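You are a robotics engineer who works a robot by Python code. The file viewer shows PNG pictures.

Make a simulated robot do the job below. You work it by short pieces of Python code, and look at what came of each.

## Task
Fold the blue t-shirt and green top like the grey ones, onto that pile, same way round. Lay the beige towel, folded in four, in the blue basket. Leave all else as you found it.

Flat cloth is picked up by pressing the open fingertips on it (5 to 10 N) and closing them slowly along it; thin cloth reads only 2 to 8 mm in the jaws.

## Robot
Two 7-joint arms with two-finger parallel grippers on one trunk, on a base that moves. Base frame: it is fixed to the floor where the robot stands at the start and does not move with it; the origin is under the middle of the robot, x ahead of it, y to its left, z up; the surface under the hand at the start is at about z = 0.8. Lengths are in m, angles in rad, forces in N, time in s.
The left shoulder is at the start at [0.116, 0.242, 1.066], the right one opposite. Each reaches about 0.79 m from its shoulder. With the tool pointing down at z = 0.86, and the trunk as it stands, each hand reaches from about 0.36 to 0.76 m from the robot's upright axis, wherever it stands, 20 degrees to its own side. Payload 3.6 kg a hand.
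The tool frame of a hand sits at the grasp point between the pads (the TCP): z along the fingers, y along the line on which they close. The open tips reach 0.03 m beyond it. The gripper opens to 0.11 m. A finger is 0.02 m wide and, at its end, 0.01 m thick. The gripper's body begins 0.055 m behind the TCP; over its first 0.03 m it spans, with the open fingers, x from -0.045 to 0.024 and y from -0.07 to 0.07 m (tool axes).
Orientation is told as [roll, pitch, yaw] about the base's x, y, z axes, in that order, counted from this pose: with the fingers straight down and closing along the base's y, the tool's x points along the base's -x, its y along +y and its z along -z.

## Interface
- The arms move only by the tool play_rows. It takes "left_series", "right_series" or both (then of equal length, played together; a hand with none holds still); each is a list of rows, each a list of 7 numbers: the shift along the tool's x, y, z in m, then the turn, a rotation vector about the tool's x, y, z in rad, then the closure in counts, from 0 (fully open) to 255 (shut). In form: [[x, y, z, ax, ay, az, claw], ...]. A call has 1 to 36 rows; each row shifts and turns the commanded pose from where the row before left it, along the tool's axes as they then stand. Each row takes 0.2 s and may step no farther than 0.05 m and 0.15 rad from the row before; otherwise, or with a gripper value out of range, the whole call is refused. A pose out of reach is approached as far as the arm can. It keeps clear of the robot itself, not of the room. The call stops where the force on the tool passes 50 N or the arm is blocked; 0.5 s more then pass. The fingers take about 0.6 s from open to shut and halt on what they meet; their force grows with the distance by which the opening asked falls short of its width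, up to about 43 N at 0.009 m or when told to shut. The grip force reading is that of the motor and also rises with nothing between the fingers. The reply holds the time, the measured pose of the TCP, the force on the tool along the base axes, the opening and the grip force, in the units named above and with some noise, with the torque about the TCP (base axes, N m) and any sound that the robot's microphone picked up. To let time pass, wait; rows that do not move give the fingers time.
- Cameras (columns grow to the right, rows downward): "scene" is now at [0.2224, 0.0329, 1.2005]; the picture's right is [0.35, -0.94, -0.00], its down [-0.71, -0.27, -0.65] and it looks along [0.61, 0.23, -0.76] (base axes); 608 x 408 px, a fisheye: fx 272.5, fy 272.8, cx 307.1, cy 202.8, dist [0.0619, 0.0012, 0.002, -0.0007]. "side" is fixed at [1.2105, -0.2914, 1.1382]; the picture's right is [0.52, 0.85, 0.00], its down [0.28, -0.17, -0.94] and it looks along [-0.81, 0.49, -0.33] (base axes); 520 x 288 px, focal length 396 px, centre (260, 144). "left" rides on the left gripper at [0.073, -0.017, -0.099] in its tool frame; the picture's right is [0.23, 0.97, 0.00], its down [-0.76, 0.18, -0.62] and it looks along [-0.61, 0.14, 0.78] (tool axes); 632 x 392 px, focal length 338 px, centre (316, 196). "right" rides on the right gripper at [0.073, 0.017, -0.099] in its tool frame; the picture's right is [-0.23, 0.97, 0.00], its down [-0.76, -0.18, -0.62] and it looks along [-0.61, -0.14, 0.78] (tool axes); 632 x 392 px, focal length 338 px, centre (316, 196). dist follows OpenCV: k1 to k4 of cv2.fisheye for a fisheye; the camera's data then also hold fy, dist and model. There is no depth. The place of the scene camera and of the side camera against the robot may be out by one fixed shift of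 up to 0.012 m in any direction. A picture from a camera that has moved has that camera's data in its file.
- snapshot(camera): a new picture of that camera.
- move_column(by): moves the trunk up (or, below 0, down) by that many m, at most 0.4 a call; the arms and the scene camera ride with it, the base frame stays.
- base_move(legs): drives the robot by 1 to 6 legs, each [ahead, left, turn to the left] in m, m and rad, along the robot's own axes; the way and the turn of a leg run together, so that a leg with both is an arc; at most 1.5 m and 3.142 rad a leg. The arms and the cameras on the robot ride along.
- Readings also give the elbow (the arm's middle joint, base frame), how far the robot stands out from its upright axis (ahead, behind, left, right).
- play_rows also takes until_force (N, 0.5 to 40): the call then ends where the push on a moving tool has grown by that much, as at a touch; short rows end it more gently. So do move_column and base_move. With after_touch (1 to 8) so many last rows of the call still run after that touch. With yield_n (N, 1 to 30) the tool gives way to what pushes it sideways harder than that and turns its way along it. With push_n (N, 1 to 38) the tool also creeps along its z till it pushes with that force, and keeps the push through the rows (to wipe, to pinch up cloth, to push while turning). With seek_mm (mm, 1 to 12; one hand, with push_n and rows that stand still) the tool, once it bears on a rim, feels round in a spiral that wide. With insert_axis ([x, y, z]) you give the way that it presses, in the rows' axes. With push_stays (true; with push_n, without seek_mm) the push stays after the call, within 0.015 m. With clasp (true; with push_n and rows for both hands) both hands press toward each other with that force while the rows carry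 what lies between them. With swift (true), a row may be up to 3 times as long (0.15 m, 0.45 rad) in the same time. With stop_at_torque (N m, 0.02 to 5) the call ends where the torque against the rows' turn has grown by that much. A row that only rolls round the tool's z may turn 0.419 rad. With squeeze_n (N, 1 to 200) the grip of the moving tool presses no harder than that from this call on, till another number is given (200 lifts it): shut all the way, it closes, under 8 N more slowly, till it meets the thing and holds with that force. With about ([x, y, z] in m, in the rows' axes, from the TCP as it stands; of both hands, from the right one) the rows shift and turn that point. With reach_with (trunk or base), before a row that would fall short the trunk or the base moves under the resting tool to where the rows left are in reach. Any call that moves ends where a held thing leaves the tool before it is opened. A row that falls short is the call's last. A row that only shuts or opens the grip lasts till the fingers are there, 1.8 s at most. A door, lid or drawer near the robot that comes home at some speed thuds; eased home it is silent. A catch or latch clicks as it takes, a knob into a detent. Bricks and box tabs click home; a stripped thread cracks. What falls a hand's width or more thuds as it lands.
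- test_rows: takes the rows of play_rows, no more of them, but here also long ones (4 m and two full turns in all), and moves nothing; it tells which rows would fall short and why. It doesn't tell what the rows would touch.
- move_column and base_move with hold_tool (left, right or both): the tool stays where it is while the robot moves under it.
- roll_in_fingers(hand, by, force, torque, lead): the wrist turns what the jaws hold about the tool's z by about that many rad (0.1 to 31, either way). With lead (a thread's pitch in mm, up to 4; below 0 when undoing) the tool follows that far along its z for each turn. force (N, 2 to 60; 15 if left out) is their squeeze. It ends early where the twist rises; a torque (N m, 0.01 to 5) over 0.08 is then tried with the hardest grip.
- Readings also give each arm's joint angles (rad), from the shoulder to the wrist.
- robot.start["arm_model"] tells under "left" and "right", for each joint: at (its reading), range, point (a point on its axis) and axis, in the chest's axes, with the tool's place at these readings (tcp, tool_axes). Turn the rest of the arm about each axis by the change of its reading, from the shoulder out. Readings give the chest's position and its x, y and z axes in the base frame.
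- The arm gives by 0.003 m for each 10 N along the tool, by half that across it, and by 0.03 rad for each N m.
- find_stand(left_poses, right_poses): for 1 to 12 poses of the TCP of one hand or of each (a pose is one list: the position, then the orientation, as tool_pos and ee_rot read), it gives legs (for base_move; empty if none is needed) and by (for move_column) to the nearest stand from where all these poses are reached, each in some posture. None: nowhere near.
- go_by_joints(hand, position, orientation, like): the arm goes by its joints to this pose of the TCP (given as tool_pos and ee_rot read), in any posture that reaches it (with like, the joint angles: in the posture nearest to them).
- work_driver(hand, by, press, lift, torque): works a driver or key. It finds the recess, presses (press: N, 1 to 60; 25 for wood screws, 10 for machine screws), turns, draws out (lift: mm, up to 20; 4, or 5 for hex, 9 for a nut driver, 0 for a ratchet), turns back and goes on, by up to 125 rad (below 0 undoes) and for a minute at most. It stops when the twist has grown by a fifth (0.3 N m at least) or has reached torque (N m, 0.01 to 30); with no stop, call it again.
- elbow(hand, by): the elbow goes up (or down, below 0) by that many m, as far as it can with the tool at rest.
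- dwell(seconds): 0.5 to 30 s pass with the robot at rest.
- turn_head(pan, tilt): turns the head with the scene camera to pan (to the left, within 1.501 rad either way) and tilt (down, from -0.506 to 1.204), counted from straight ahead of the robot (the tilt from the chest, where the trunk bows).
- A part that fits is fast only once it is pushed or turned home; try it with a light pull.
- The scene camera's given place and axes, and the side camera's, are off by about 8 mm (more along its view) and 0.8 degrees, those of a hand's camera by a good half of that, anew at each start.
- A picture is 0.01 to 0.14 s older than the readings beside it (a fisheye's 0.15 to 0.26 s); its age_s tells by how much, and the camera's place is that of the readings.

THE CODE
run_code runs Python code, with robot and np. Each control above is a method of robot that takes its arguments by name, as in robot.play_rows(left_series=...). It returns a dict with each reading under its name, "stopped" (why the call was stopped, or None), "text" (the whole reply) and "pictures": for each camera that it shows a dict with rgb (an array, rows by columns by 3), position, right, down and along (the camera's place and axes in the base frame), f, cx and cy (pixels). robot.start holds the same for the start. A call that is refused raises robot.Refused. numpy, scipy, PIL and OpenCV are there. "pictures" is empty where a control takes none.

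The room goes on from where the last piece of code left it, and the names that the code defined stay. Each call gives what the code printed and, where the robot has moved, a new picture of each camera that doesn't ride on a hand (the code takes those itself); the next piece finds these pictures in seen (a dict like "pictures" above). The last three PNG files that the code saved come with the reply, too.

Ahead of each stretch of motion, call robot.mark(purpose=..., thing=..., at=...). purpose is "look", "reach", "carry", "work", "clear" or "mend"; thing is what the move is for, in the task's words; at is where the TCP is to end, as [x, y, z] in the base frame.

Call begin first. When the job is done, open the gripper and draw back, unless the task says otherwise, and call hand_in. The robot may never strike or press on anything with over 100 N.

Request:
begin()

```text
The code runs in /workdir/runs/start0.
clock: 0.0
left_tool_pos: [0.4008, 0.3835, 0.9927]
left_ee_rot: [0.002, 0.01, -0.002]
left_wrist_force: [0.0, 0.0, 0.0]
left_ft_torque: [0.0, 0.0, 0.0]
left_opening: 0.11
left_grip_force: 0.1
left_joint angles: [2.648, 1.424, -2.016, 2.142, 2.691, -2.285, 1.555]
left_elbow: [0.1749, 0.5468, 1.109]
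right_tool_pos: [0.4916, -0.045, 1.0492]
right_ee_rot: [0.0, 0.005, -0.007]
right_wrist_force: [0.0, 0.0, 0.0]
right_ft_torque: [0.0, 0.0, 0.0]
right_opening: 0.11
right_grip_force: 0.0
right_joint angles: [2.316, 0.323, -1.62, 1.611, -1.794, 2.032, -2.519]
right_elbow: [0.389, -0.3127, 1.203]
trunk travel left (down, up): [-0.184, 0.579]
robot x, y, heading: [0.0006, -0.0001, 0.001]
stands out: [0.55, 0.28, 0.62, 0.37]
chest position: [0.098, 0.0003, 1.0709]
chest axes: [[0.9627, 0.0, -0.2707], [0.0, 1.0, -0.0002], [0.2707, 0.0002, 0.9627]]
head pan, tilt: [0.361, 0.859]
at 0 s; pictures: scene, side
```

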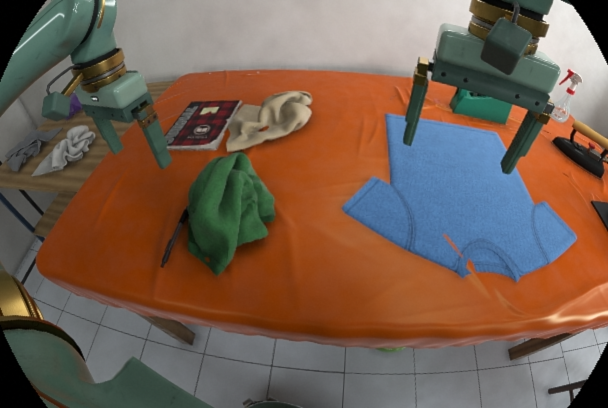

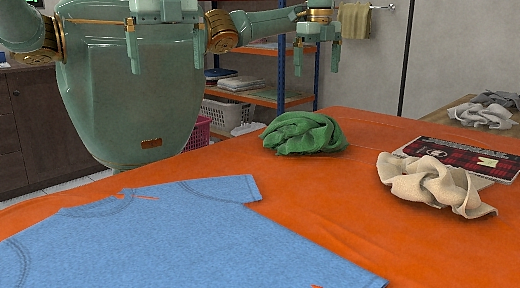

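```python
from PIL import Image
import cv2, json
print(robot.start.keys())
for k,v in robot.start.items():
    if k not in ('pictures','text'): print(k, v)
def save(p,name,s=2):
    im=Image.fromarray(np.asarray(p['rgb']).astype(np.uint8))
    im=im.resize((im.width*s,im.height*s),Image.LANCZOS); im.save(name)
P={}
for c in ['scene','left','right']:
    r=robot.snapshot(camera=c)
    p=r['pictures'][c]; P[c]=p
    print(c,{k:v for k,v in p.items() if k!='rgb'})
    save(p,c+'.png')
```

```text
dict_keys(['stopped', 'text', 'clock', 'left_tool_pos', 'left_ee_rot', 'left_wrist_force', 'left_ft_torque', 'left_opening', 'left_grip_force', 'left_joint angles', 'left_elbow', 'right_tool_pos', 'right_ee_rot', 'right_wrist_force', 'right_ft_torque', 'right_opening', 'right_grip_force', 'right_joint angles', 'right_elbow', 'trunk travel left (down, up)', 'robot x, y, heading', 'stands out', 'chest position', 'chest axes', 'head pan, tilt', 'pictures', 'arm_model'])
stopped None
clock 0.0
left_tool_pos [0.4008, 0.3835, 0.9927]
left_ee_rot [0.002, 0.01, -0.002]
left_wrist_force [0.0, 0.0, 0.0]
left_ft_torque [0.0, 0.0, 0.0]
left_opening 0.11
left_grip_force 0.1
left_joint angles [2.648, 1.424, -2.016, 2.142, 2.691, -2.285, 1.555]
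left_elbow [0.1749, 0.5468, 1.109]
right_tool_pos [0.4916, -0.045, 1.0492]
right_ee_rot [0.0, 0.005, -0.007]
right_wrist_force [0.0, 0.0, 0.0]
right_ft_torque [0.0, 0.0, 0.0]
right_opening 0.11
right_grip_force 0.0
right_joint angles [2.316, 0.323, -1.62, 1.611, -1.794, 2.032, -2.519]
right_elbow [0.389, -0.3127, 1.203]
trunk travel left (down, up) [-0.184, 0.579]
robot x, y, heading [0.0006, -0.0001, 0.001]
stands out [0.55, 0.28, 0.62, 0.37]
chest position [0.098, 0.0003, 1.0709]
chest axes [[0.9627, 0.0, -0.2707], [0.0, 1.0, -0.0002], [0.2707, 0.0002, 0.9627]]
head pan, tilt [0.361, 0.859]
arm_model {'left': {'at': [2.64784, 1.42436, -2.0162, 2.14169, 2.69182, -2.28499, 1.55596], 'range': [[-1.15192, 2.96706], [-0.40143, 2.56563], [-2.56563, 2.56563], [0.03491, 2.51327], [-2.86234, 2.86234], [-2.86234, 2.86234], [-3.00197, 3.00197]], 'point': [[0.0193, 0.1735, 0.0002], [0.0193, 0.2415, 0.0002], [0.0257, 0.3341, 0.0122], [0.0642, 0.5464, 0.0573], [0.1373, 0.5091, 0.1084], [0.2622, 0.3827, 0.1907], [0.2765, 0.3828, 0.1377]], 'axis': [[0.0, -1.0, -0.0002], [-0.8809, -0.0001, 0.4734], [-0.069, -0.9893, -0.1286], [0.5932, 0.063, -0.8026], [-0.6376, 0.6455, -0.4205], [-0.9665, -0.0129, 0.2563], [-0.2616, -0.0029, 0.9652]], 'slides': [False, False, False, False, False, False, False], 'tcp': [0.3118, 0.3832, 0.0074], 'tool_axes': [[-0.9652, 0.0016, -0.2615], [0.0008, 1.0, 0.0032], [0.2616, 0.0029, -0.9652]]}, 'right': {'at': [2.31588, 0.32358, -1.62019, 1.61094, -1.79437, 2.03209, -2.51781], 'range': [[-1.15192, 2.96706], [-0.40143, 2.56563], [-2.56563, 2.56563], [0.03491, 2.51327], [-2.86234, 2.86234], [-2.86234, 2.86234], [-3.00197, 3.00197]], 'point': [[0.0193, -0.1739, 0.0001], [0.0193, -0.2419, 0.0001], [0.0845, -0.2717, 0.0603], [0.2444, -0.3135, 0.206], [0.287, -0.2333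, 0.2391], [0.3337, -0.0455, 0.2691], [0.3484, -0.0455, 0.2161]], 'axis': [[0.0, -1.0, -0.0002], [0.6785, 0.0001, -0.7346], [0.6965, -0.3181, 0.6432], [-0.6661, 0.0467, 0.7444], [0.2386, 0.9589, 0.1534], [-0.3494, 0.7069, -0.6149], [0.2663, 0.0007, -0.9639]], 'slides': [False, False, False, False, False, False, False], 'tcp': [0.3843, -0.0454, 0.086], 'tool_axes': [[-0.9639, 0.0073, -0.2663], [0.0069, 1.0, 0.0026], [0.2663, 0.0007, -0.9639]]}}
scene {'position': array([0.2224, 0.0329, 1.2005]), 'right': array([ 3.542e-01, -9.352e-01, -1.000e-04]), 'down': array([-0.7078, -0.2681, -0.6535]), 'along': array([ 0.6112,  0.2315, -0.7569]), 'f': 272.5, 'cx': 307.1, 'cy': 202.8, 'fy': 272.8, 'dist': array([ 0.0619,  0.0012,  0.002 , -0.0007]), 'model': 'fisheye', 'age_s': 0.214}
left {'position': array([0.3287, 0.3658, 1.0927]), 'right': array([-0.2269,  0.9739,  0.0055]), 'down': array([0.7688, 0.1756, 0.6149]), 'along': array([ 0.5979,  0.1438, -0.7886]), 'f': 338.3, 'cx': 316.0, 'cy': 196.0, 'age_s': 0.099}
right {'position': array([ 0.4197, -0.0271,  1.1487]), 'right': array([ 2.329e-01,  9.725e-01, -7.000e-04]), 'down': array([ 0.7648, -0.1828,  0.6178]), 'along': array([ 0.6007, -0.1444, -0.7863]), 'f': 338.3, 'cx': 316.0, 'cy': 196.0, 'age_s': 0.085}
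at 0 s; pictures: scene.png, left.png, right.png
```

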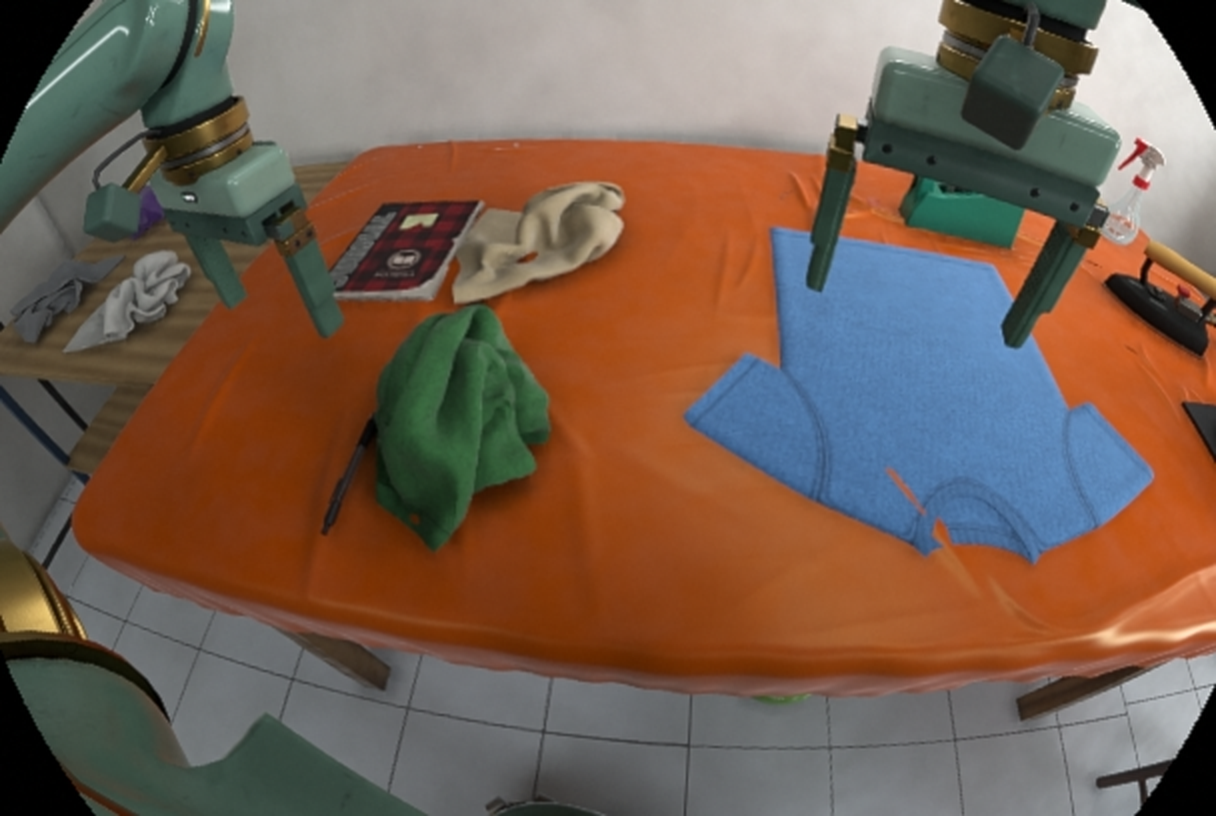

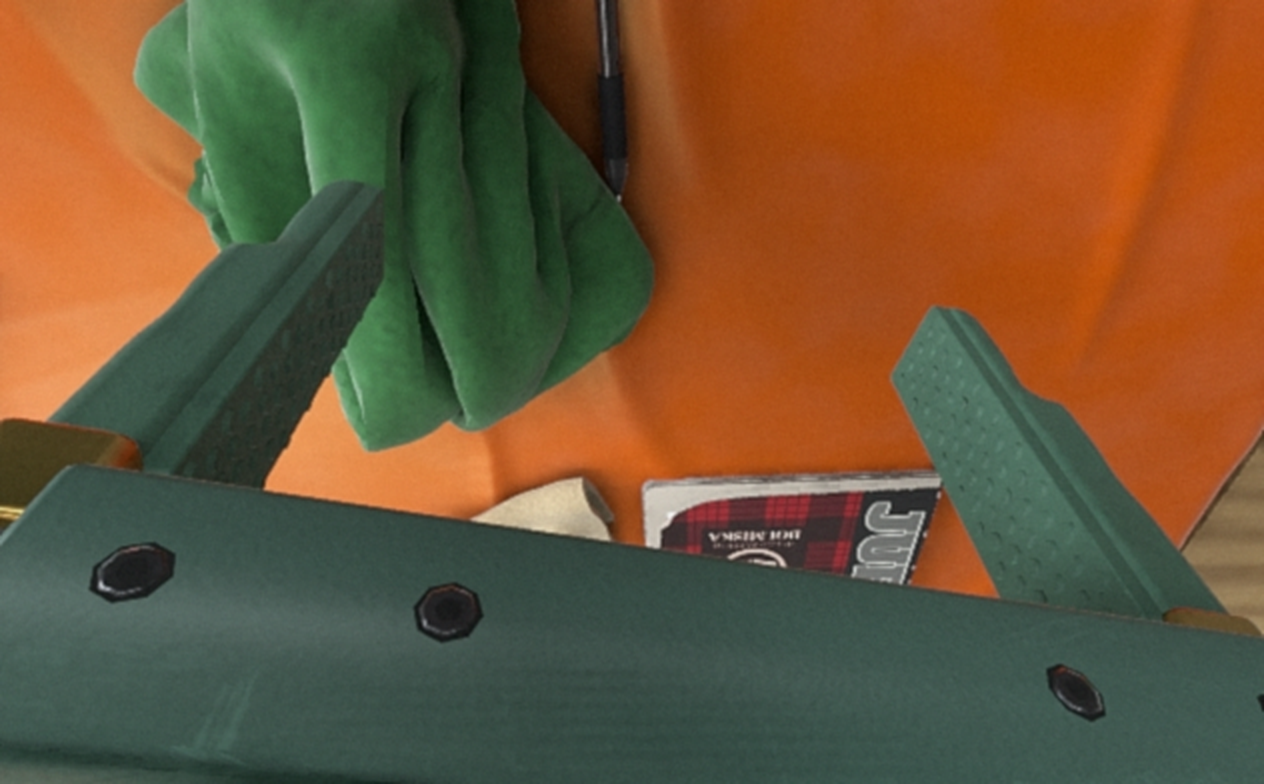

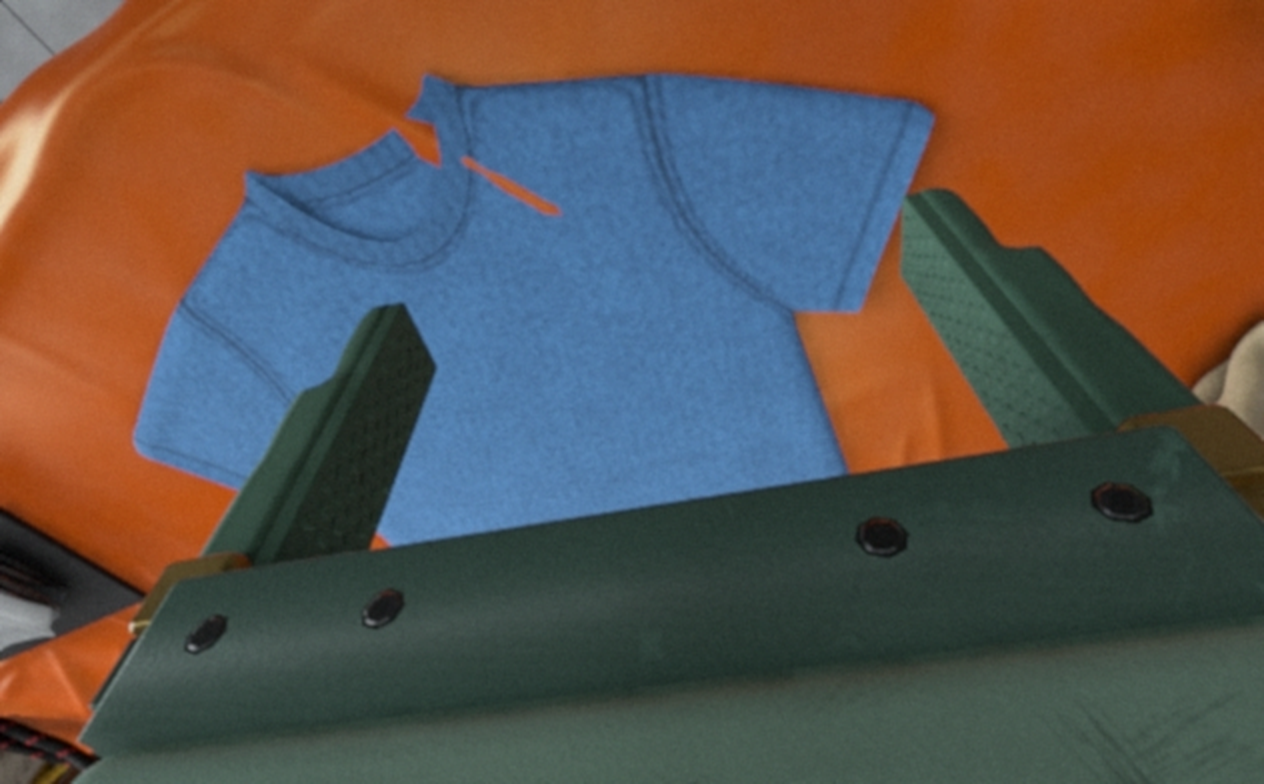

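```python
r=robot.snapshot(camera='side'); p=r['pictures']['side']; P['side']=p
print({k:v for k,v in p.items() if k!='rgb'})
save(p,'side.png',3)
im=Image.fromarray(p['rgb']).crop((170,0,370,160)).resize((1200,960),Image.LANCZOS); im.save('side_c.png')
```

```text
{'position': array([ 1.2105, -0.2914,  1.1382]), 'right': array([0.5225, 0.8526, 0.    ]), 'down': array([ 0.2798, -0.1715, -0.9446]), 'along': array([-0.8054,  0.4936, -0.3282]), 'f': 395.6, 'cx': 260.0, 'cy': 144.0, 'age_s': 0.097}
at 0 s; pictures: side.png, side_c.png
```

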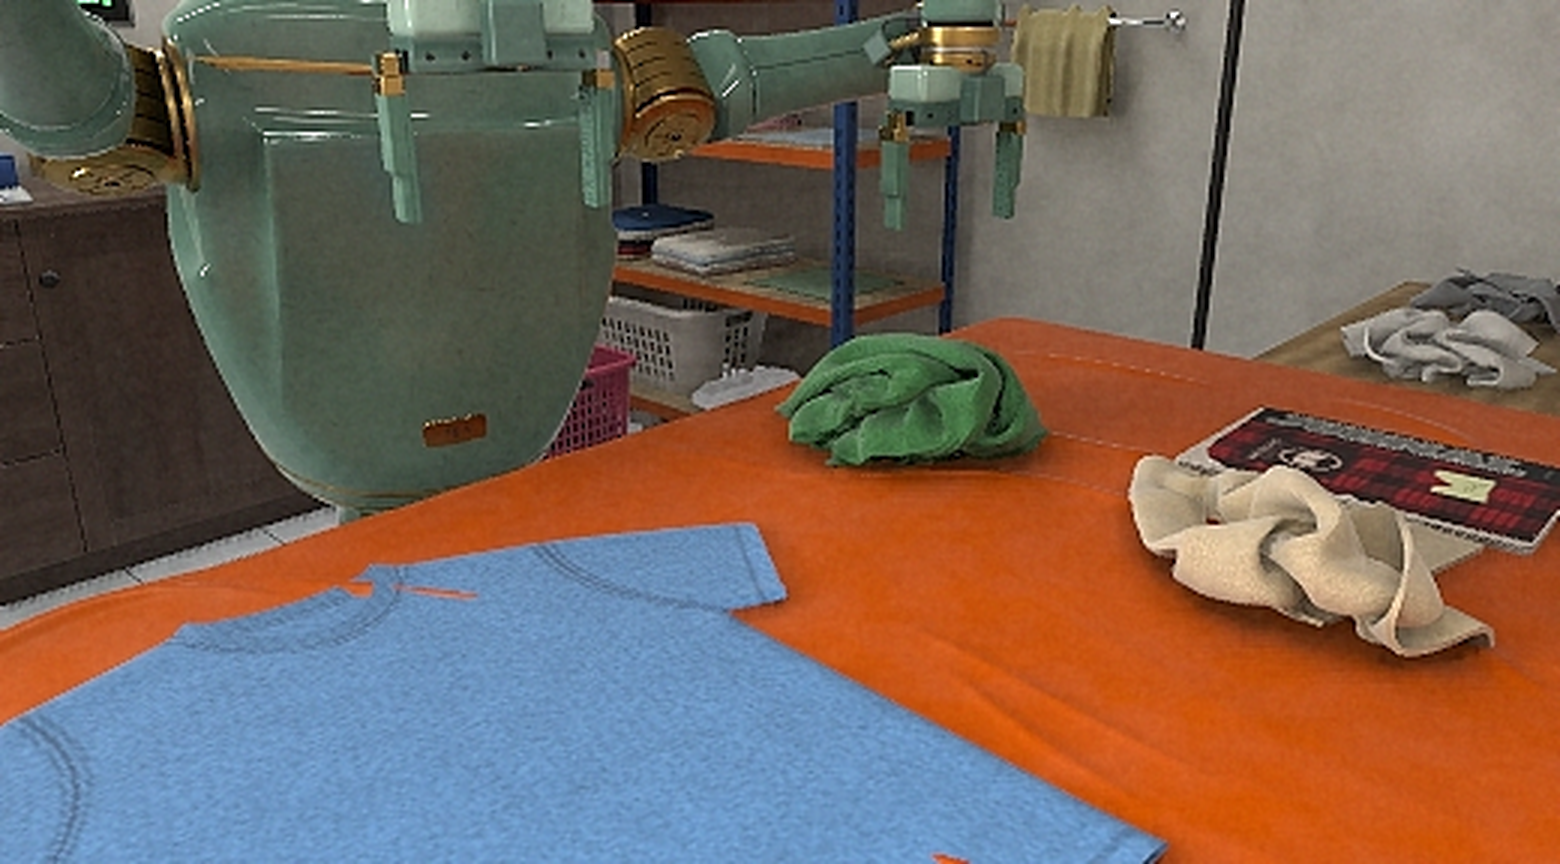

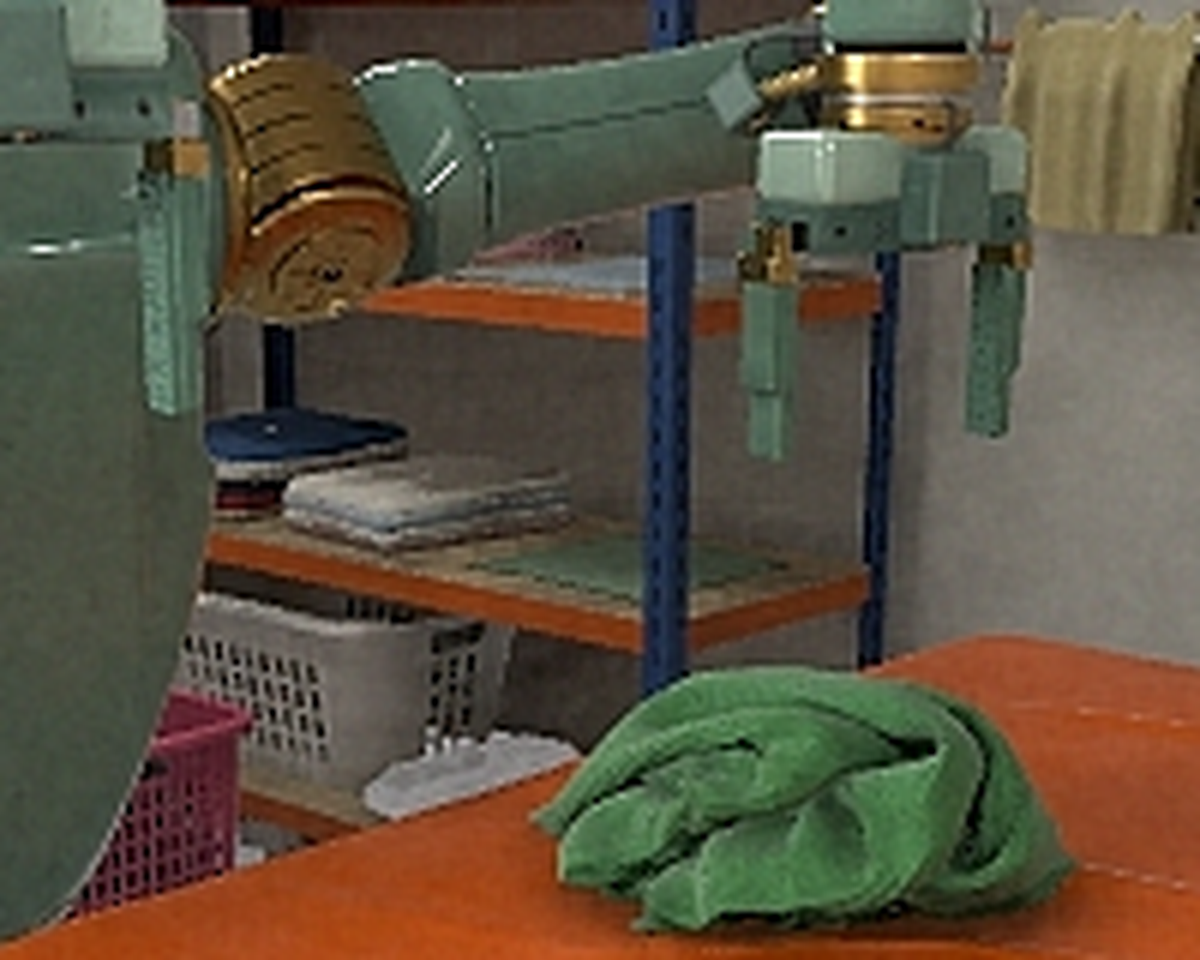

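```python
robot.mark(purpose="look", thing="grey pile and blue basket", at=[0.49,-0.045,1.05])
r=robot.turn_head(pan=-0.9, tilt=0.65)
print(r['text'])
p=r['pictures'].get('scene') or robot.snapshot(camera='scene')['pictures']['scene']
P['sceneR']=p
print({k:v for k,v in p.items() if k!='rgb'})
save(p,'scene.png')
```

```text
clock: 1.8
left_tool_pos: [0.401, 0.3836, 0.9926]
left_ee_rot: [0.002, 0.01, -0.002]
left_wrist_force: [0.2, 0.0, -0.1]
left_ft_torque: [0.0, 0.03, 0.0]
left_opening: 0.11
left_grip_force: 0.1
left_joint angles: [2.646, 1.424, -2.016, 2.14, 2.691, -2.285, 1.555]
left_elbow: [0.175, 0.546, 1.1091]
right_tool_pos: [0.4919, -0.0449, 1.0492]
right_ee_rot: [0.0, 0.005, -0.007]
right_wrist_force: [0.1, 0.1, 0.0]
right_ft_torque: [-0.01, 0.01, 0.0]
right_opening: 0.11
right_grip_force: 0.1
right_joint angles: [2.316, 0.323, -1.621, 1.609, -1.794, 2.033, -2.519]
right_elbow: [0.389, -0.3127, 1.203]
trunk travel left (down, up): [-0.184, 0.579]
robot x, y, heading: [0.0006, -0.0001, 0.001]
stands out: [0.55, 0.28, 0.62, 0.37]
chest position: [0.098, 0.0003, 1.0709]
chest axes: [[0.9627, 0.0, -0.2707], [0.0, 1.0, -0.0002], [0.2707, 0.0002, 0.9627]]
head pan, tilt: [-0.902, 0.651]
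{'position': array([ 0.2009, -0.0819,  1.2211]), 'right': array([-7.843e-01, -6.203e-01,  6.000e-04]), 'down': array([-0.376 ,  0.4746, -0.7958]), 'along': array([ 0.4934, -0.6244, -0.6055]), 'f': 272.5, 'cx': 307.1, 'cy': 202.8, 'fy': 272.8, 'dist': array([ 0.0619,  0.0012,  0.002 , -0.0007]), 'model': 'fisheye', 'age_s': 0.188}
at 2 s; pictures: scene, side, scene.png
```

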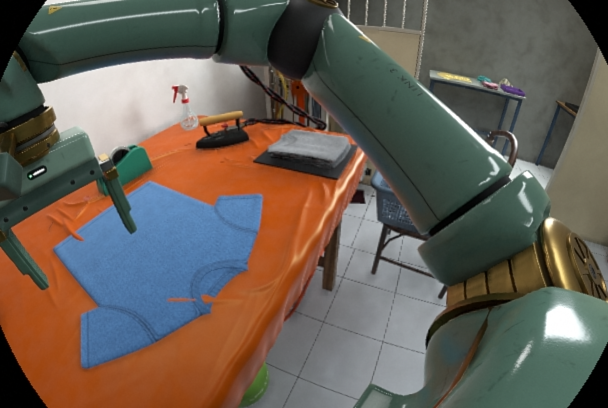

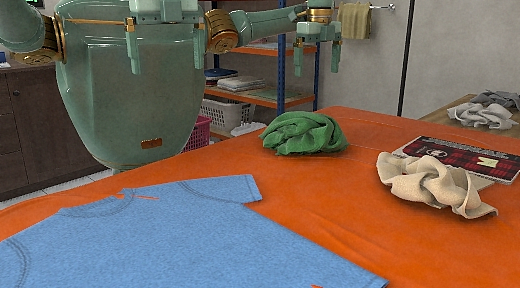

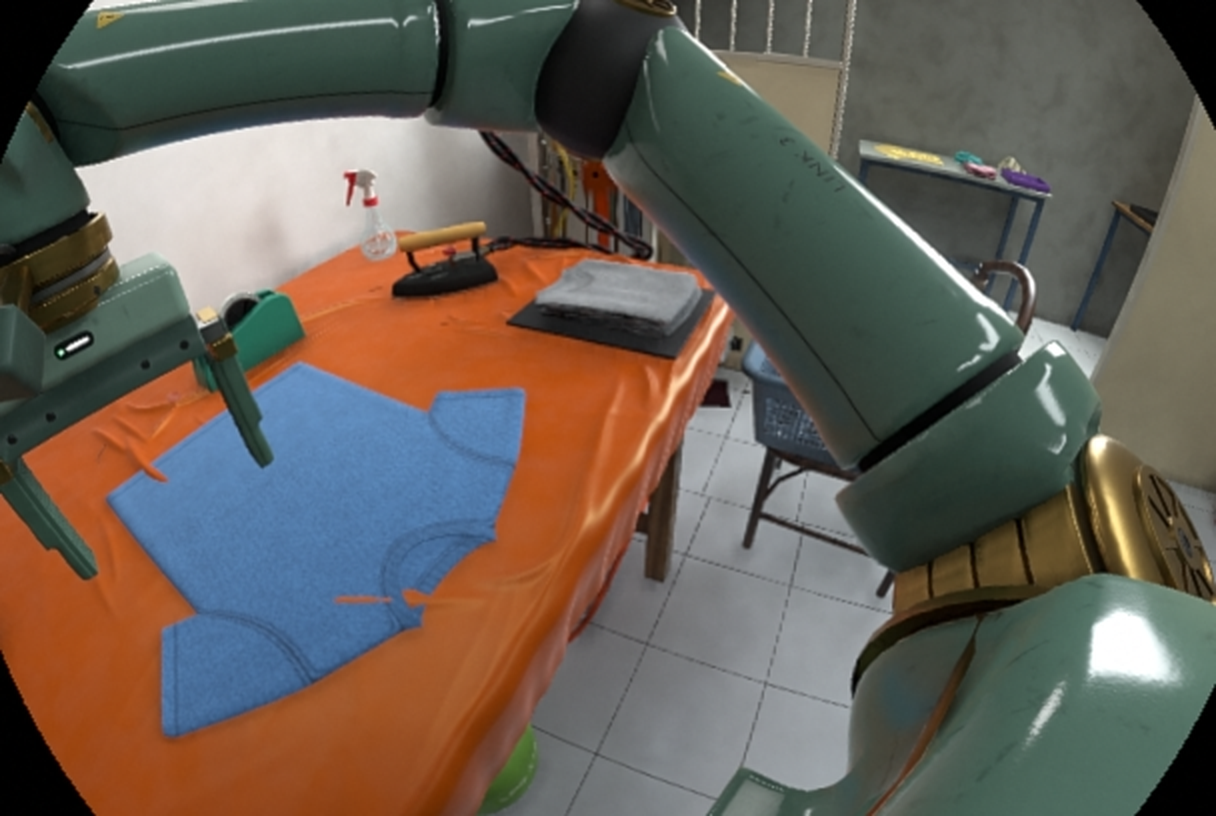

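```python
from scipy.spatial.transform import Rotation as Rot
from PIL import ImageDraw
def ray(p,u,v):
    fx=p['f']; fy=p.get('fy',fx)
    x=(u-p['cx'])/fx; y=(v-p['cy'])/fy
    if p.get('model')=='fisheye':
        td=np.hypot(x,y); k=p['dist']; t=td
        for _ in range(20):
            t2=t*t
            f=t*(1+k[0]*t2+k[1]*t2**2+k[2]*t2**3+k[3]*t2**4)-td
            df=1+3*k[0]*t2+5*k[1]*t2**2+7*k[2]*t2**3+9*k[3]*t2**4
            t-=f/df
        s=np.sin(t)/max(td,1e-9)
        d=np.array([x*s,y*s,np.cos(t)])
    else: d=np.array([x,y,1.])
    w=d[0]*np.array(p['right'])+d[1]*np.array(p['down'])+d[2]*np.array(p['along'])
    return w/np.linalg.norm(w)
def hit(p,u,v,z=0.8):
    d=ray(p,u,v); o=np.array(p['position']); return o+d*(z-o[2])/d[2]
def proj(p,X):
    X=np.asarray(X,float); D=X-np.array(p['position'])
    x=D@np.array(p['right']); y=D@np.array(p['down']); z=D@np.array(p['along'])
    fx=p['f']; fy=p.get('fy',fx)
    if p.get('model')=='fisheye':
        r=np.hypot(x,y); t=np.arctan2(r,z); k=p['dist']; t2=t*t
        td=t*(1+k[0]*t2+k[1]*t2**2+k[2]*t2**3+k[3]*t2**4)
        s=td/np.maximum(r,1e-9)
        u=p['cx']+fx*x*s; v=p['cy']+fy*y*s
        bad=t>1.5
    else:
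        zz=np.where(z>1e-3,z,1e-3)
        u=p['cx']+fx*x/zz; v=p['cy']+fy*y/zz; bad=z<=1e-3
    u=np.where(bad,-1e4,u); v=np.where(bad,-1e4,v)
    return np.stack([u,v],-1)
def tri(obs):
    A=np.zeros((3,3)); b=np.zeros(3)
    for p,u,v in obs:
        d=ray(p,u,v); M=np.eye(3)-np.outer(d,d); A+=M; b+=M@np.array(p['position'])
    X=np.linalg.solve(A,b)
    res=[np.linalg.norm(np.cross(X-np.array(p['position']),ray(p,u,v))) for p,u,v in obs]
    return X,np.round(res,4)
def top(p,name,xr=(0.2,1.2),yr=(-1.0,0.8),z=0.8,res=0.0015,grid=0.1,pts=None):
    xs=np.arange(xr[1],xr[0],-res); ys=np.arange(yr[1],yr[0],-res)
    X,Y=np.meshgrid(xs,ys,indexing='ij')
    uv=proj(p,np.stack([X,Y,np.full_like(X,z)],-1)).astype(np.float32)
    out=cv2.remap(np.ascontiguousarray(p['rgb']).astype(np.uint8),uv[...,0],uv[...,1],cv2.INTER_CUBIC)
    raw=out.copy()
    if name:
        im=Image.fromarray(out); d=ImageDraw.Draw(im,'RGBA')
        if grid:
            for x in np.arange(np.ceil(xr[0]/grid)*grid,xr[1],grid):
                r_=(xr[1]-x)/res; d.line([(0,r_),(im.width,r_)],fill=(255,255,255,70)); d.text((2,r_-11),'%.2f'%x,fill=(255,255,0,255))
            for y in np.arange(np.ceil(yr[0]/grid)*grid,yr[1],grid):
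                c=(yr[1]-y)/res; d.line([(c,0),(c,im.height)],fill=(255,255,255,70)); d.text((c+2,2),'%.2f'%y,fill=(255,255,0,255))
        if pts is not None:
            for i,q in enumerate(pts):
                c=(yr[1]-q[1])/res; r_=(xr[1]-q[0])/res
                d.ellipse([c-3,r_-3,c+3,r_+3],outline=(255,0,255,255)); d.text((c+4,r_+2),str(i),fill=(255,255,255,255))
        im.save(name)
    return raw
np.set_printoptions(precision=4,suppress=True)
top(P['scene'],'t1.png',yr=(-0.7,0.9));top(P['sceneR'],'t2.png',xr=(-0.1,1.2),yr=(-1.3,0.3))
Image.fromarray(P['sceneR']['rgb']).crop((240,110,380,200)).resize((1400,900),Image.LANCZOS).save('c.png')
```

```text
at 2 s; pictures: t1.png, t2.png, c.png
```

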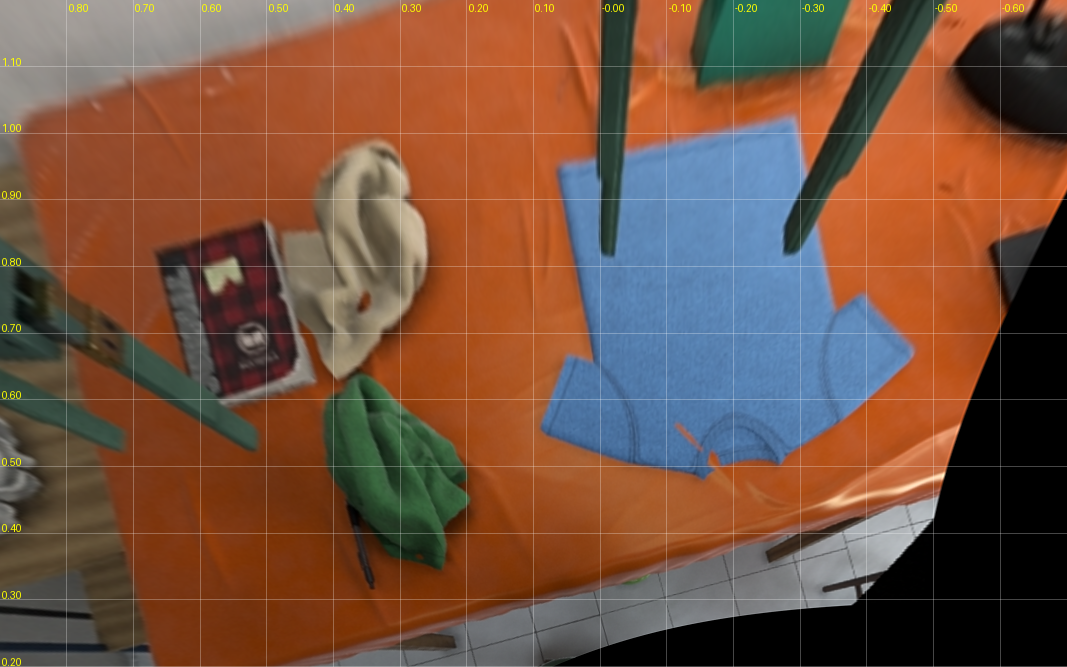

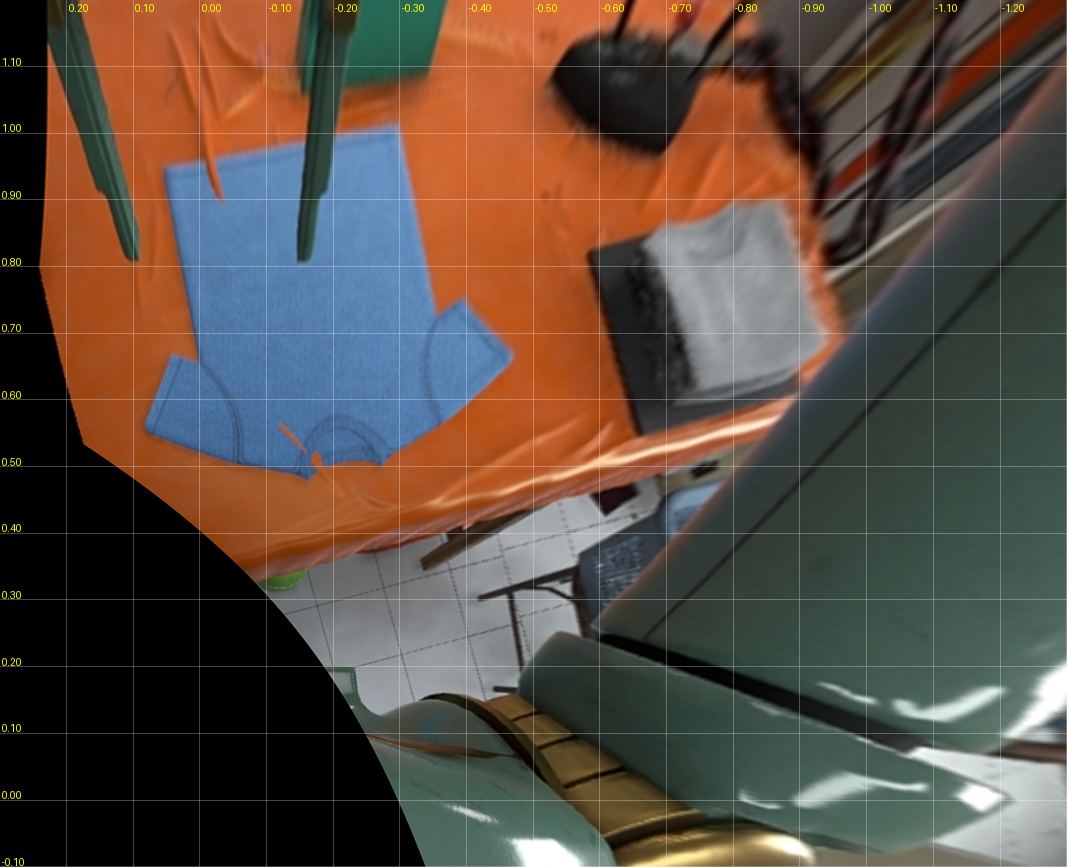

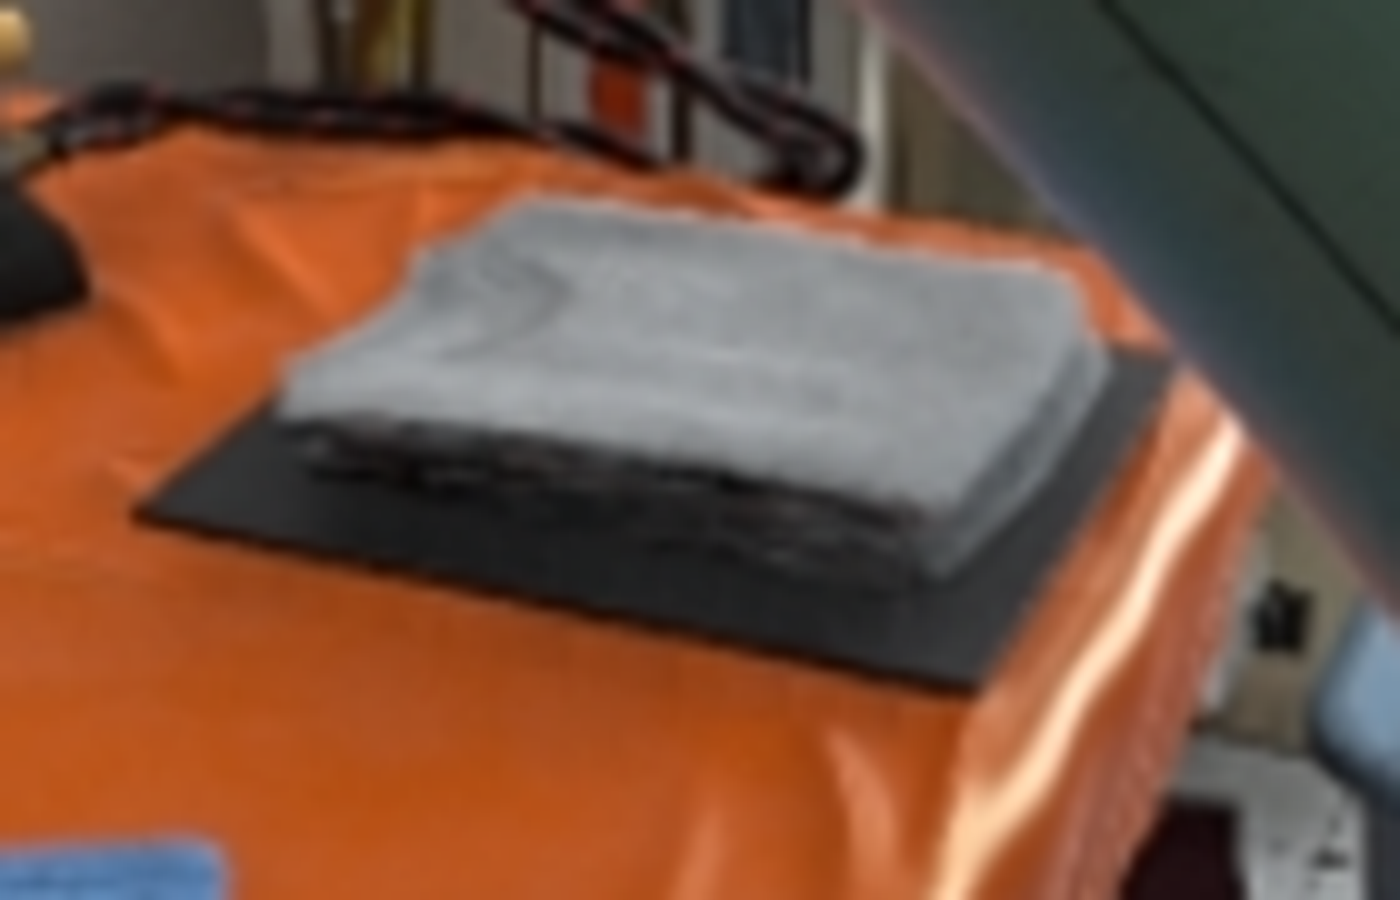

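```python
S,SR,SD,L,Rr=P['scene'],P['sceneR'],P['side'],P['left'],P['right']
print('sleeve L tip',tri([(S,686/2,415/2),(SR,166/2,738/2),(SD,755/3,523/3),(Rr,935/2,108/2)]))
print('sleeve L low',tri([(S,745/2,353/2),(SR,163/2,628/2),(SD,787/3,600/3),(Rr,861/2,311/2)]))
print('armpit L',tri([(S,780/2,368/2),(SR,197/2,612/2),(SD,730/3,612/3),(Rr,796/2,313/2)]))
print('hem L',tri([(S,771/2,227/2),(SR,107/2,497/2),(SD,1168/3,846/3)]))
print('collar R',tri([(S,1035/2,563/2),(SR,496/2,541/2),(SD,183/3,624/3),(Rr,247/2,171/2)]))
print('collar L',tri([(S,927/2,556/2),(SR,420/2,627/2),(SD,373/3,566/3),(Rr,428/2,74/2)]))
print('floor: legR',hit(SR,655/2,580/2,0),hit(S,1022/2,718/2,0),'legL',hit(S,385/2,688/2,0))
print('chair',hit(SR,748/2,547/2,0),hit(SR,882/2,596/2,0))
print('green thing',tri([(S,782/2,703/2),(SR,528/2,785/2)]), hit(S,782/2,703/2,0),hit(SR,528/2,785/2,0))
print('base front',hit(S,540/2,797/2,0.2),hit(SR,790/2,790/2,0.2),hit(SR,745/2,770/2,0.2),hit(SR,745/2,770/2,0.3))
for uv in [(450,430),(400,500),(530,470),(430,130)]:
    d=ray(SD,uv[0]/3,uv[1]/3);o=SD['position'];print(uv,o+d*(0-o[1])/d[1])
```

```text
sleeve L tip (array([0.5502, 0.088 , 0.8059]), array([0.0039, 0.0071, 0.0042, 0.0072]))
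sleeve L low (array([0.6595, 0.0489, 0.8048]), array([0.001 , 0.0096, 0.002 , 0.008 ]))
armpit L (array([0.6528, 0.0109, 0.8032]), array([0.0015, 0.0099, 0.004 , 0.0085]))
hem L (array([0.941 , 0.0598, 0.8051]), array([0.0033, 0.0089, 0.0067]))
collar R (array([ 0.498 , -0.2645,  0.802 ]), array([0.0053, 0.0059, 0.0015, 0.0113]))
collar L (array([ 0.4763, -0.1513,  0.8032]), array([0.0043, 0.0069, 0.    , 0.0108]))
floor: legR [ 0.636  -0.8081  0.    ] [ 0.6294 -0.8299  0.    ] legL [0.2478 0.581  0.    ]
chair [ 0.4886 -1.0581  0.    ] [ 0.0935 -1.1231  0.    ]
green thing (array([ 0.4752, -0.1846,  0.2119]), array([0.0046, 0.0046])) [ 0.5351 -0.2318  0.    ] [ 0.5271 -0.2057  0.    ]
base front [0.1914 0.1518 0.2   ] [ 0.0991 -0.4524  0.2   ] [ 0.187  -0.4405  0.2   ] [ 0.1884 -0.4054  0.3   ]
(450, 430) [0.1313 0.     0.7676]
(400, 500) [-0.1121  0.      0.6096]
(530, 470) [0.3543 0.     0.7996]
(430, 130) [0.1596 0.     1.0486]
at 2 s; pictures: none, as the robot has not moved
```

```python
def snap(c,n=1):
    ps=[robot.snapshot(camera=c)['pictures'][c] for _ in range(n)]
    p=dict(ps[-1])
    if n>1: p['rgb']=np.clip(np.mean([q['rgb'].astype(float) for q in ps],0)+0.5,0,255).astype(np.uint8)
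    return p
p=snap('scene',8); P['sceneR']=p
raw=top(p,None,xr=(0.5,0.95),yr=(-1.0,-0.5),z=0.84,res=0.0005)
g=raw.astype(float); g=np.clip((g-70)*2.2,0,255).astype(np.uint8)
Image.fromarray(g).save('c.png')
c=np.array(Image.fromarray(p['rgb']).crop((250,120,370,185)).resize((1440,780),Image.BICUBIC)).astype(float)
Image.fromarray((np.clip(c/255,0,1)**0.55*255).astype(np.uint8)).save('c2.png')
```

```text
at 2 s; pictures: c.png, c2.png
```

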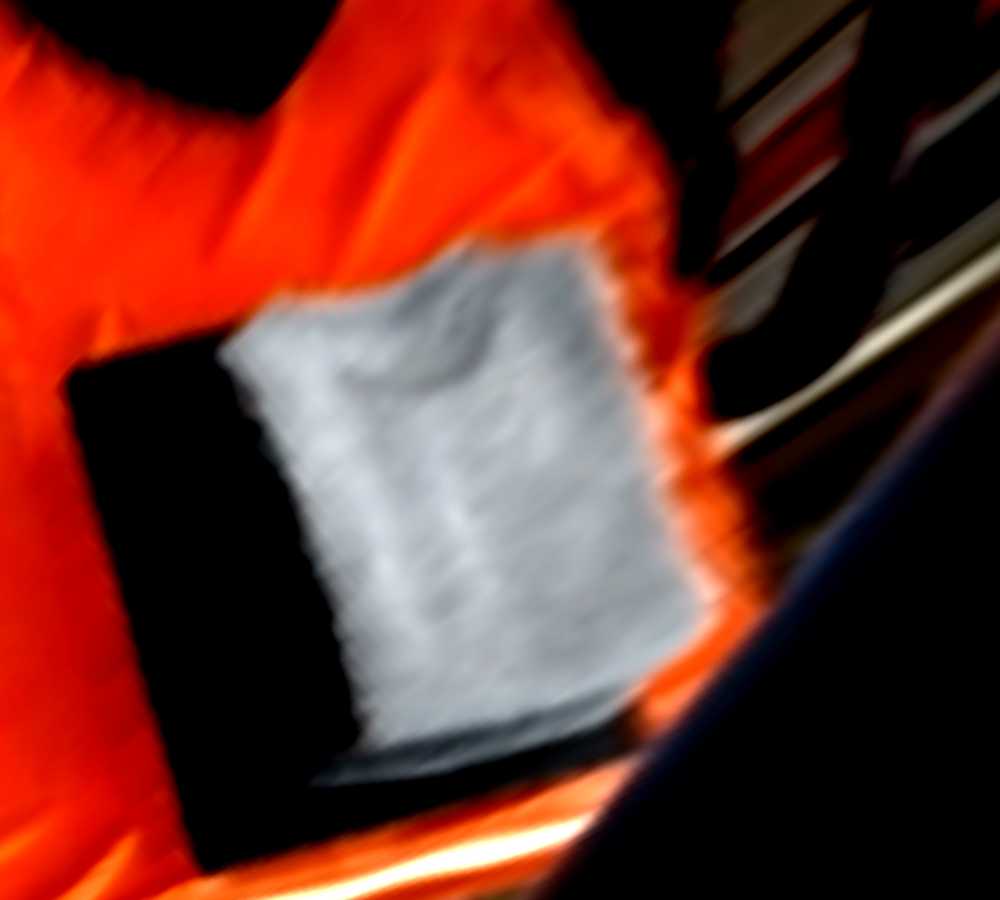

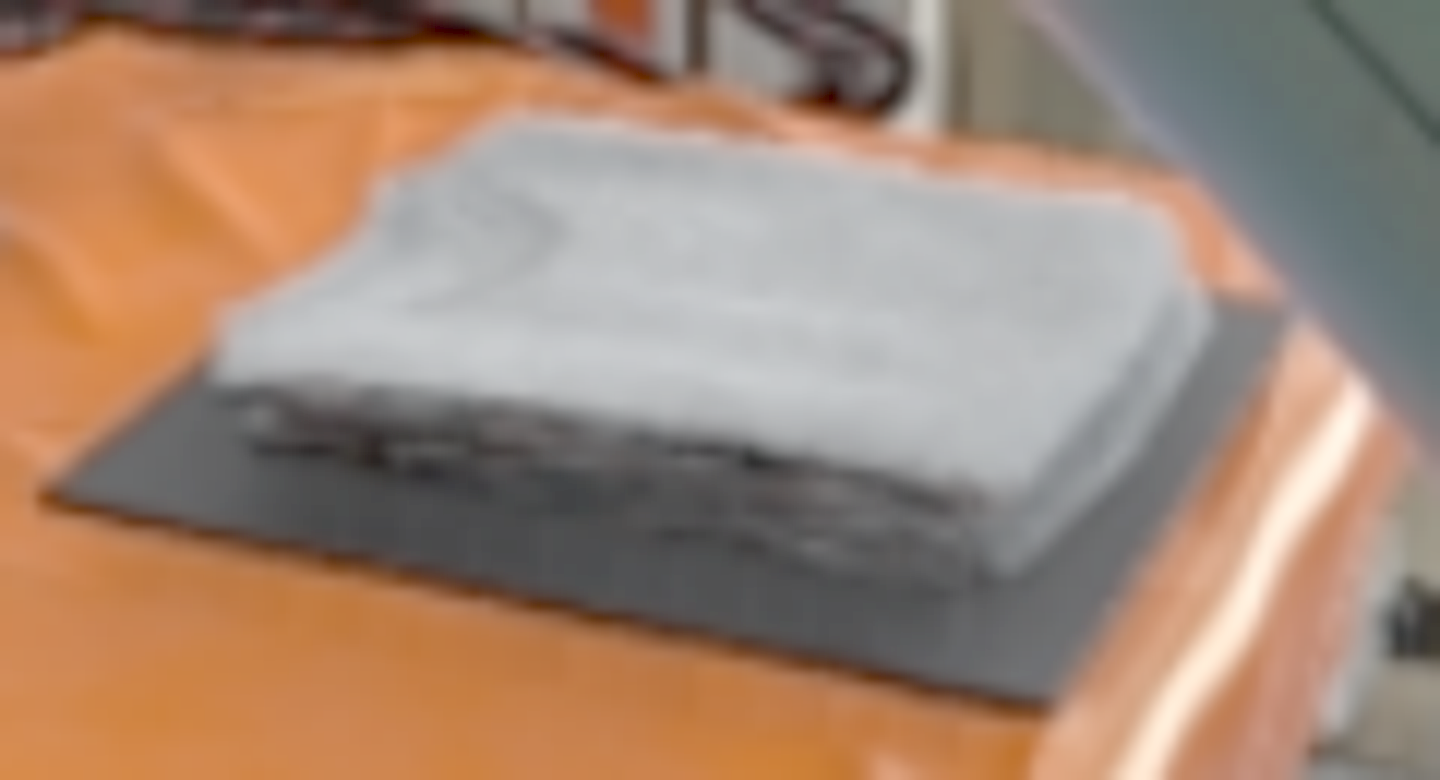

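```python
robot.mark(purpose="look", thing="blue t-shirt", at=[0.49,-0.045,1.05])
r=robot.turn_head(pan=0.0, tilt=1.1)
ST=r
p=snap('scene',3); P['sceneD']=p
print({k:v for k,v in p.items() if k!='rgb'})
save(p,'scene.png')
```

```text
{'position': array([0.2094, 0.    , 1.1805]), 'right': array([-0.0027, -1.    ,  0.0002]), 'down': array([-0.8907,  0.0023, -0.4546]), 'along': array([ 0.4546, -0.0014, -0.8907]), 'f': 272.5, 'cx': 307.1, 'cy': 202.8, 'fy': 272.8, 'dist': array([ 0.0619,  0.0012,  0.002 , -0.0007]), 'model': 'fisheye', 'age_s': 0.188}
at 3 s; pictures: scene, side, scene.png
```

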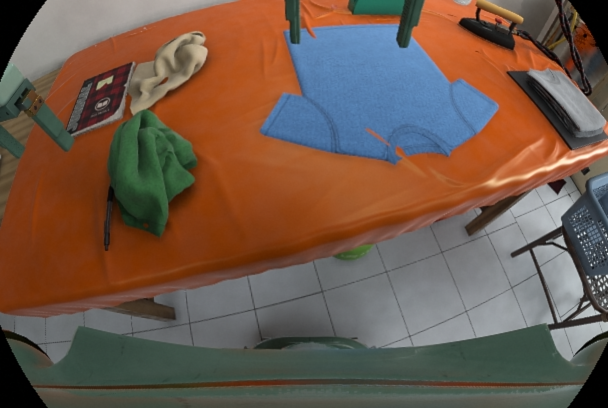

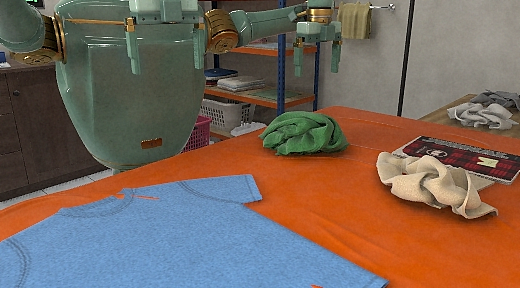

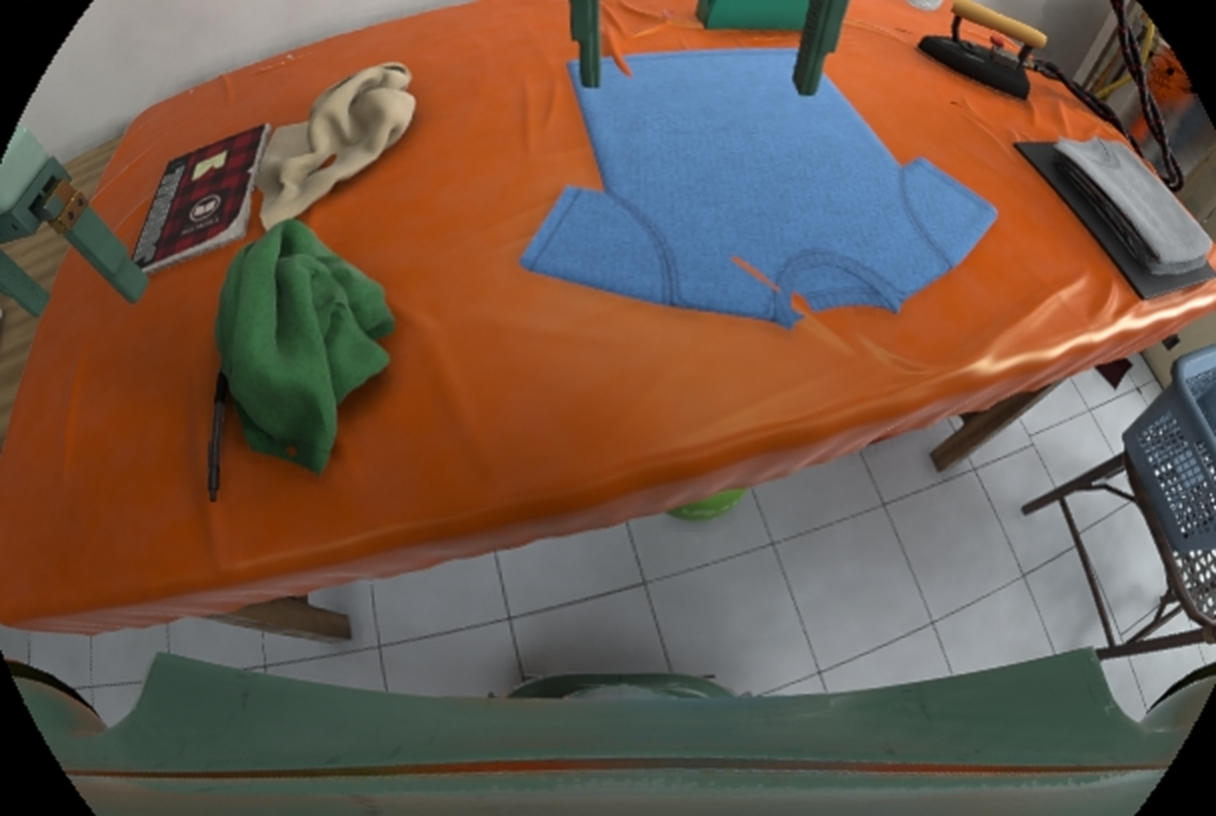

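```python
TH=np.radians(14.0); ZT=0.803
U=np.array([np.cos(TH),np.sin(TH),0]); V=np.array([-np.sin(TH),np.cos(TH),0]); Z=np.array([0,0,1.])
RT=np.stack([U,V,Z],1)
def W(u,v,z): return RT@np.array([u,v,z],float)
def T(X): return RT.T@np.asarray(X,float)
R0=np.diag([-1.,1,-1])
def R_of(rpy): return Rot.from_euler('xyz',rpy).as_matrix()@R0
def rpy_of(R): return Rot.from_matrix(R@R0.T).as_euler('xyz')
def ttop(p,name,ur=(0.25,1.1),vr=(-0.9,0.5),z=None,res=0.001,grid=0.1,pts=None,gain=1.0):
    z=ZT if z is None else z
    q=dict(p)
    for k in ('position','right','down','along'): q[k]=T(p[k])
    if gain!=1.0: q['rgb']=(np.clip(p['rgb']/255.,0,1)**(1/gain)*255).astype(np.uint8)
    return top(q,name,xr=ur,yr=vr,z=z,res=res,grid=grid,pts=pts)
def thit(p,u,v,z=None): return T(hit(p,u,v,ZT if z is None else z))
AM=robot.start['arm_model']
def fk(side,q,full=False):
    m=AM[side]; R=np.eye(3); t=np.zeros(3); pts=[];axs=[]
    for i in range(7):
        a=np.array(m['axis'][i]); a=a/np.linalg.norm(a); c=np.array(m['point'][i])
        pts.append(R@c+t); axs.append(R@a)
        Ri=Rot.from_rotvec(a*(q[i]-m['at'][i])).as_matrix()
        t=R@(c-Ri@c)+t; R=R@Ri
    p=R@np.array(m['tcp'])+t; Rt=R@np.array(m['tool_axes']).T
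    return (p,Rt,np.array(pts),np.array(axs)) if full else (p,Rt)
def chest(st): return np.array(st['chest position']),np.array(st['chest axes']).T
for s in ('left','right'):
    c,Rc=chest(ST); p,R,pts,axs=fk(s,ST[s+'_joint angles'],True)
    print(s,c+Rc@p,ST[s+'_tool_pos'],rpy_of(Rc@R)); print((Rc@pts.T).T+c)
ttop(P['sceneD'],'t1.png',ur=(0.2,1.25),vr=(-1.15,0.7),res=0.0013)
```

```text
left [0.4005 0.3838 0.9932] [0.401, 0.3836, 0.9926] [ 0.0029  0.0105 -0.001 ]
[[0.1166 0.1738 1.0658]
 [0.1166 0.2418 1.0658]
 [0.1261 0.3344 1.0756]
 [0.1755 0.5467 1.1086]
 [0.2598 0.5095 1.1378]
 [0.4025 0.3833 1.1831]
 [0.4019 0.3834 1.1282]]
right [ 0.4915 -0.0451  1.0497] [0.4919, -0.045, 1.0492] [ 0.      0.0056 -0.0081]
[[ 0.1166 -0.1736  1.0658]
 [ 0.1166 -0.2416  1.0658]
 [ 0.1957 -0.2713  1.1061]
 [ 0.3891 -0.313   1.2032]
 [ 0.4392 -0.2329  1.2235]
 [ 0.4926 -0.0451  1.2396]
 [ 0.4923 -0.0452  1.1846]]
at 3 s; pictures: t1.png
```

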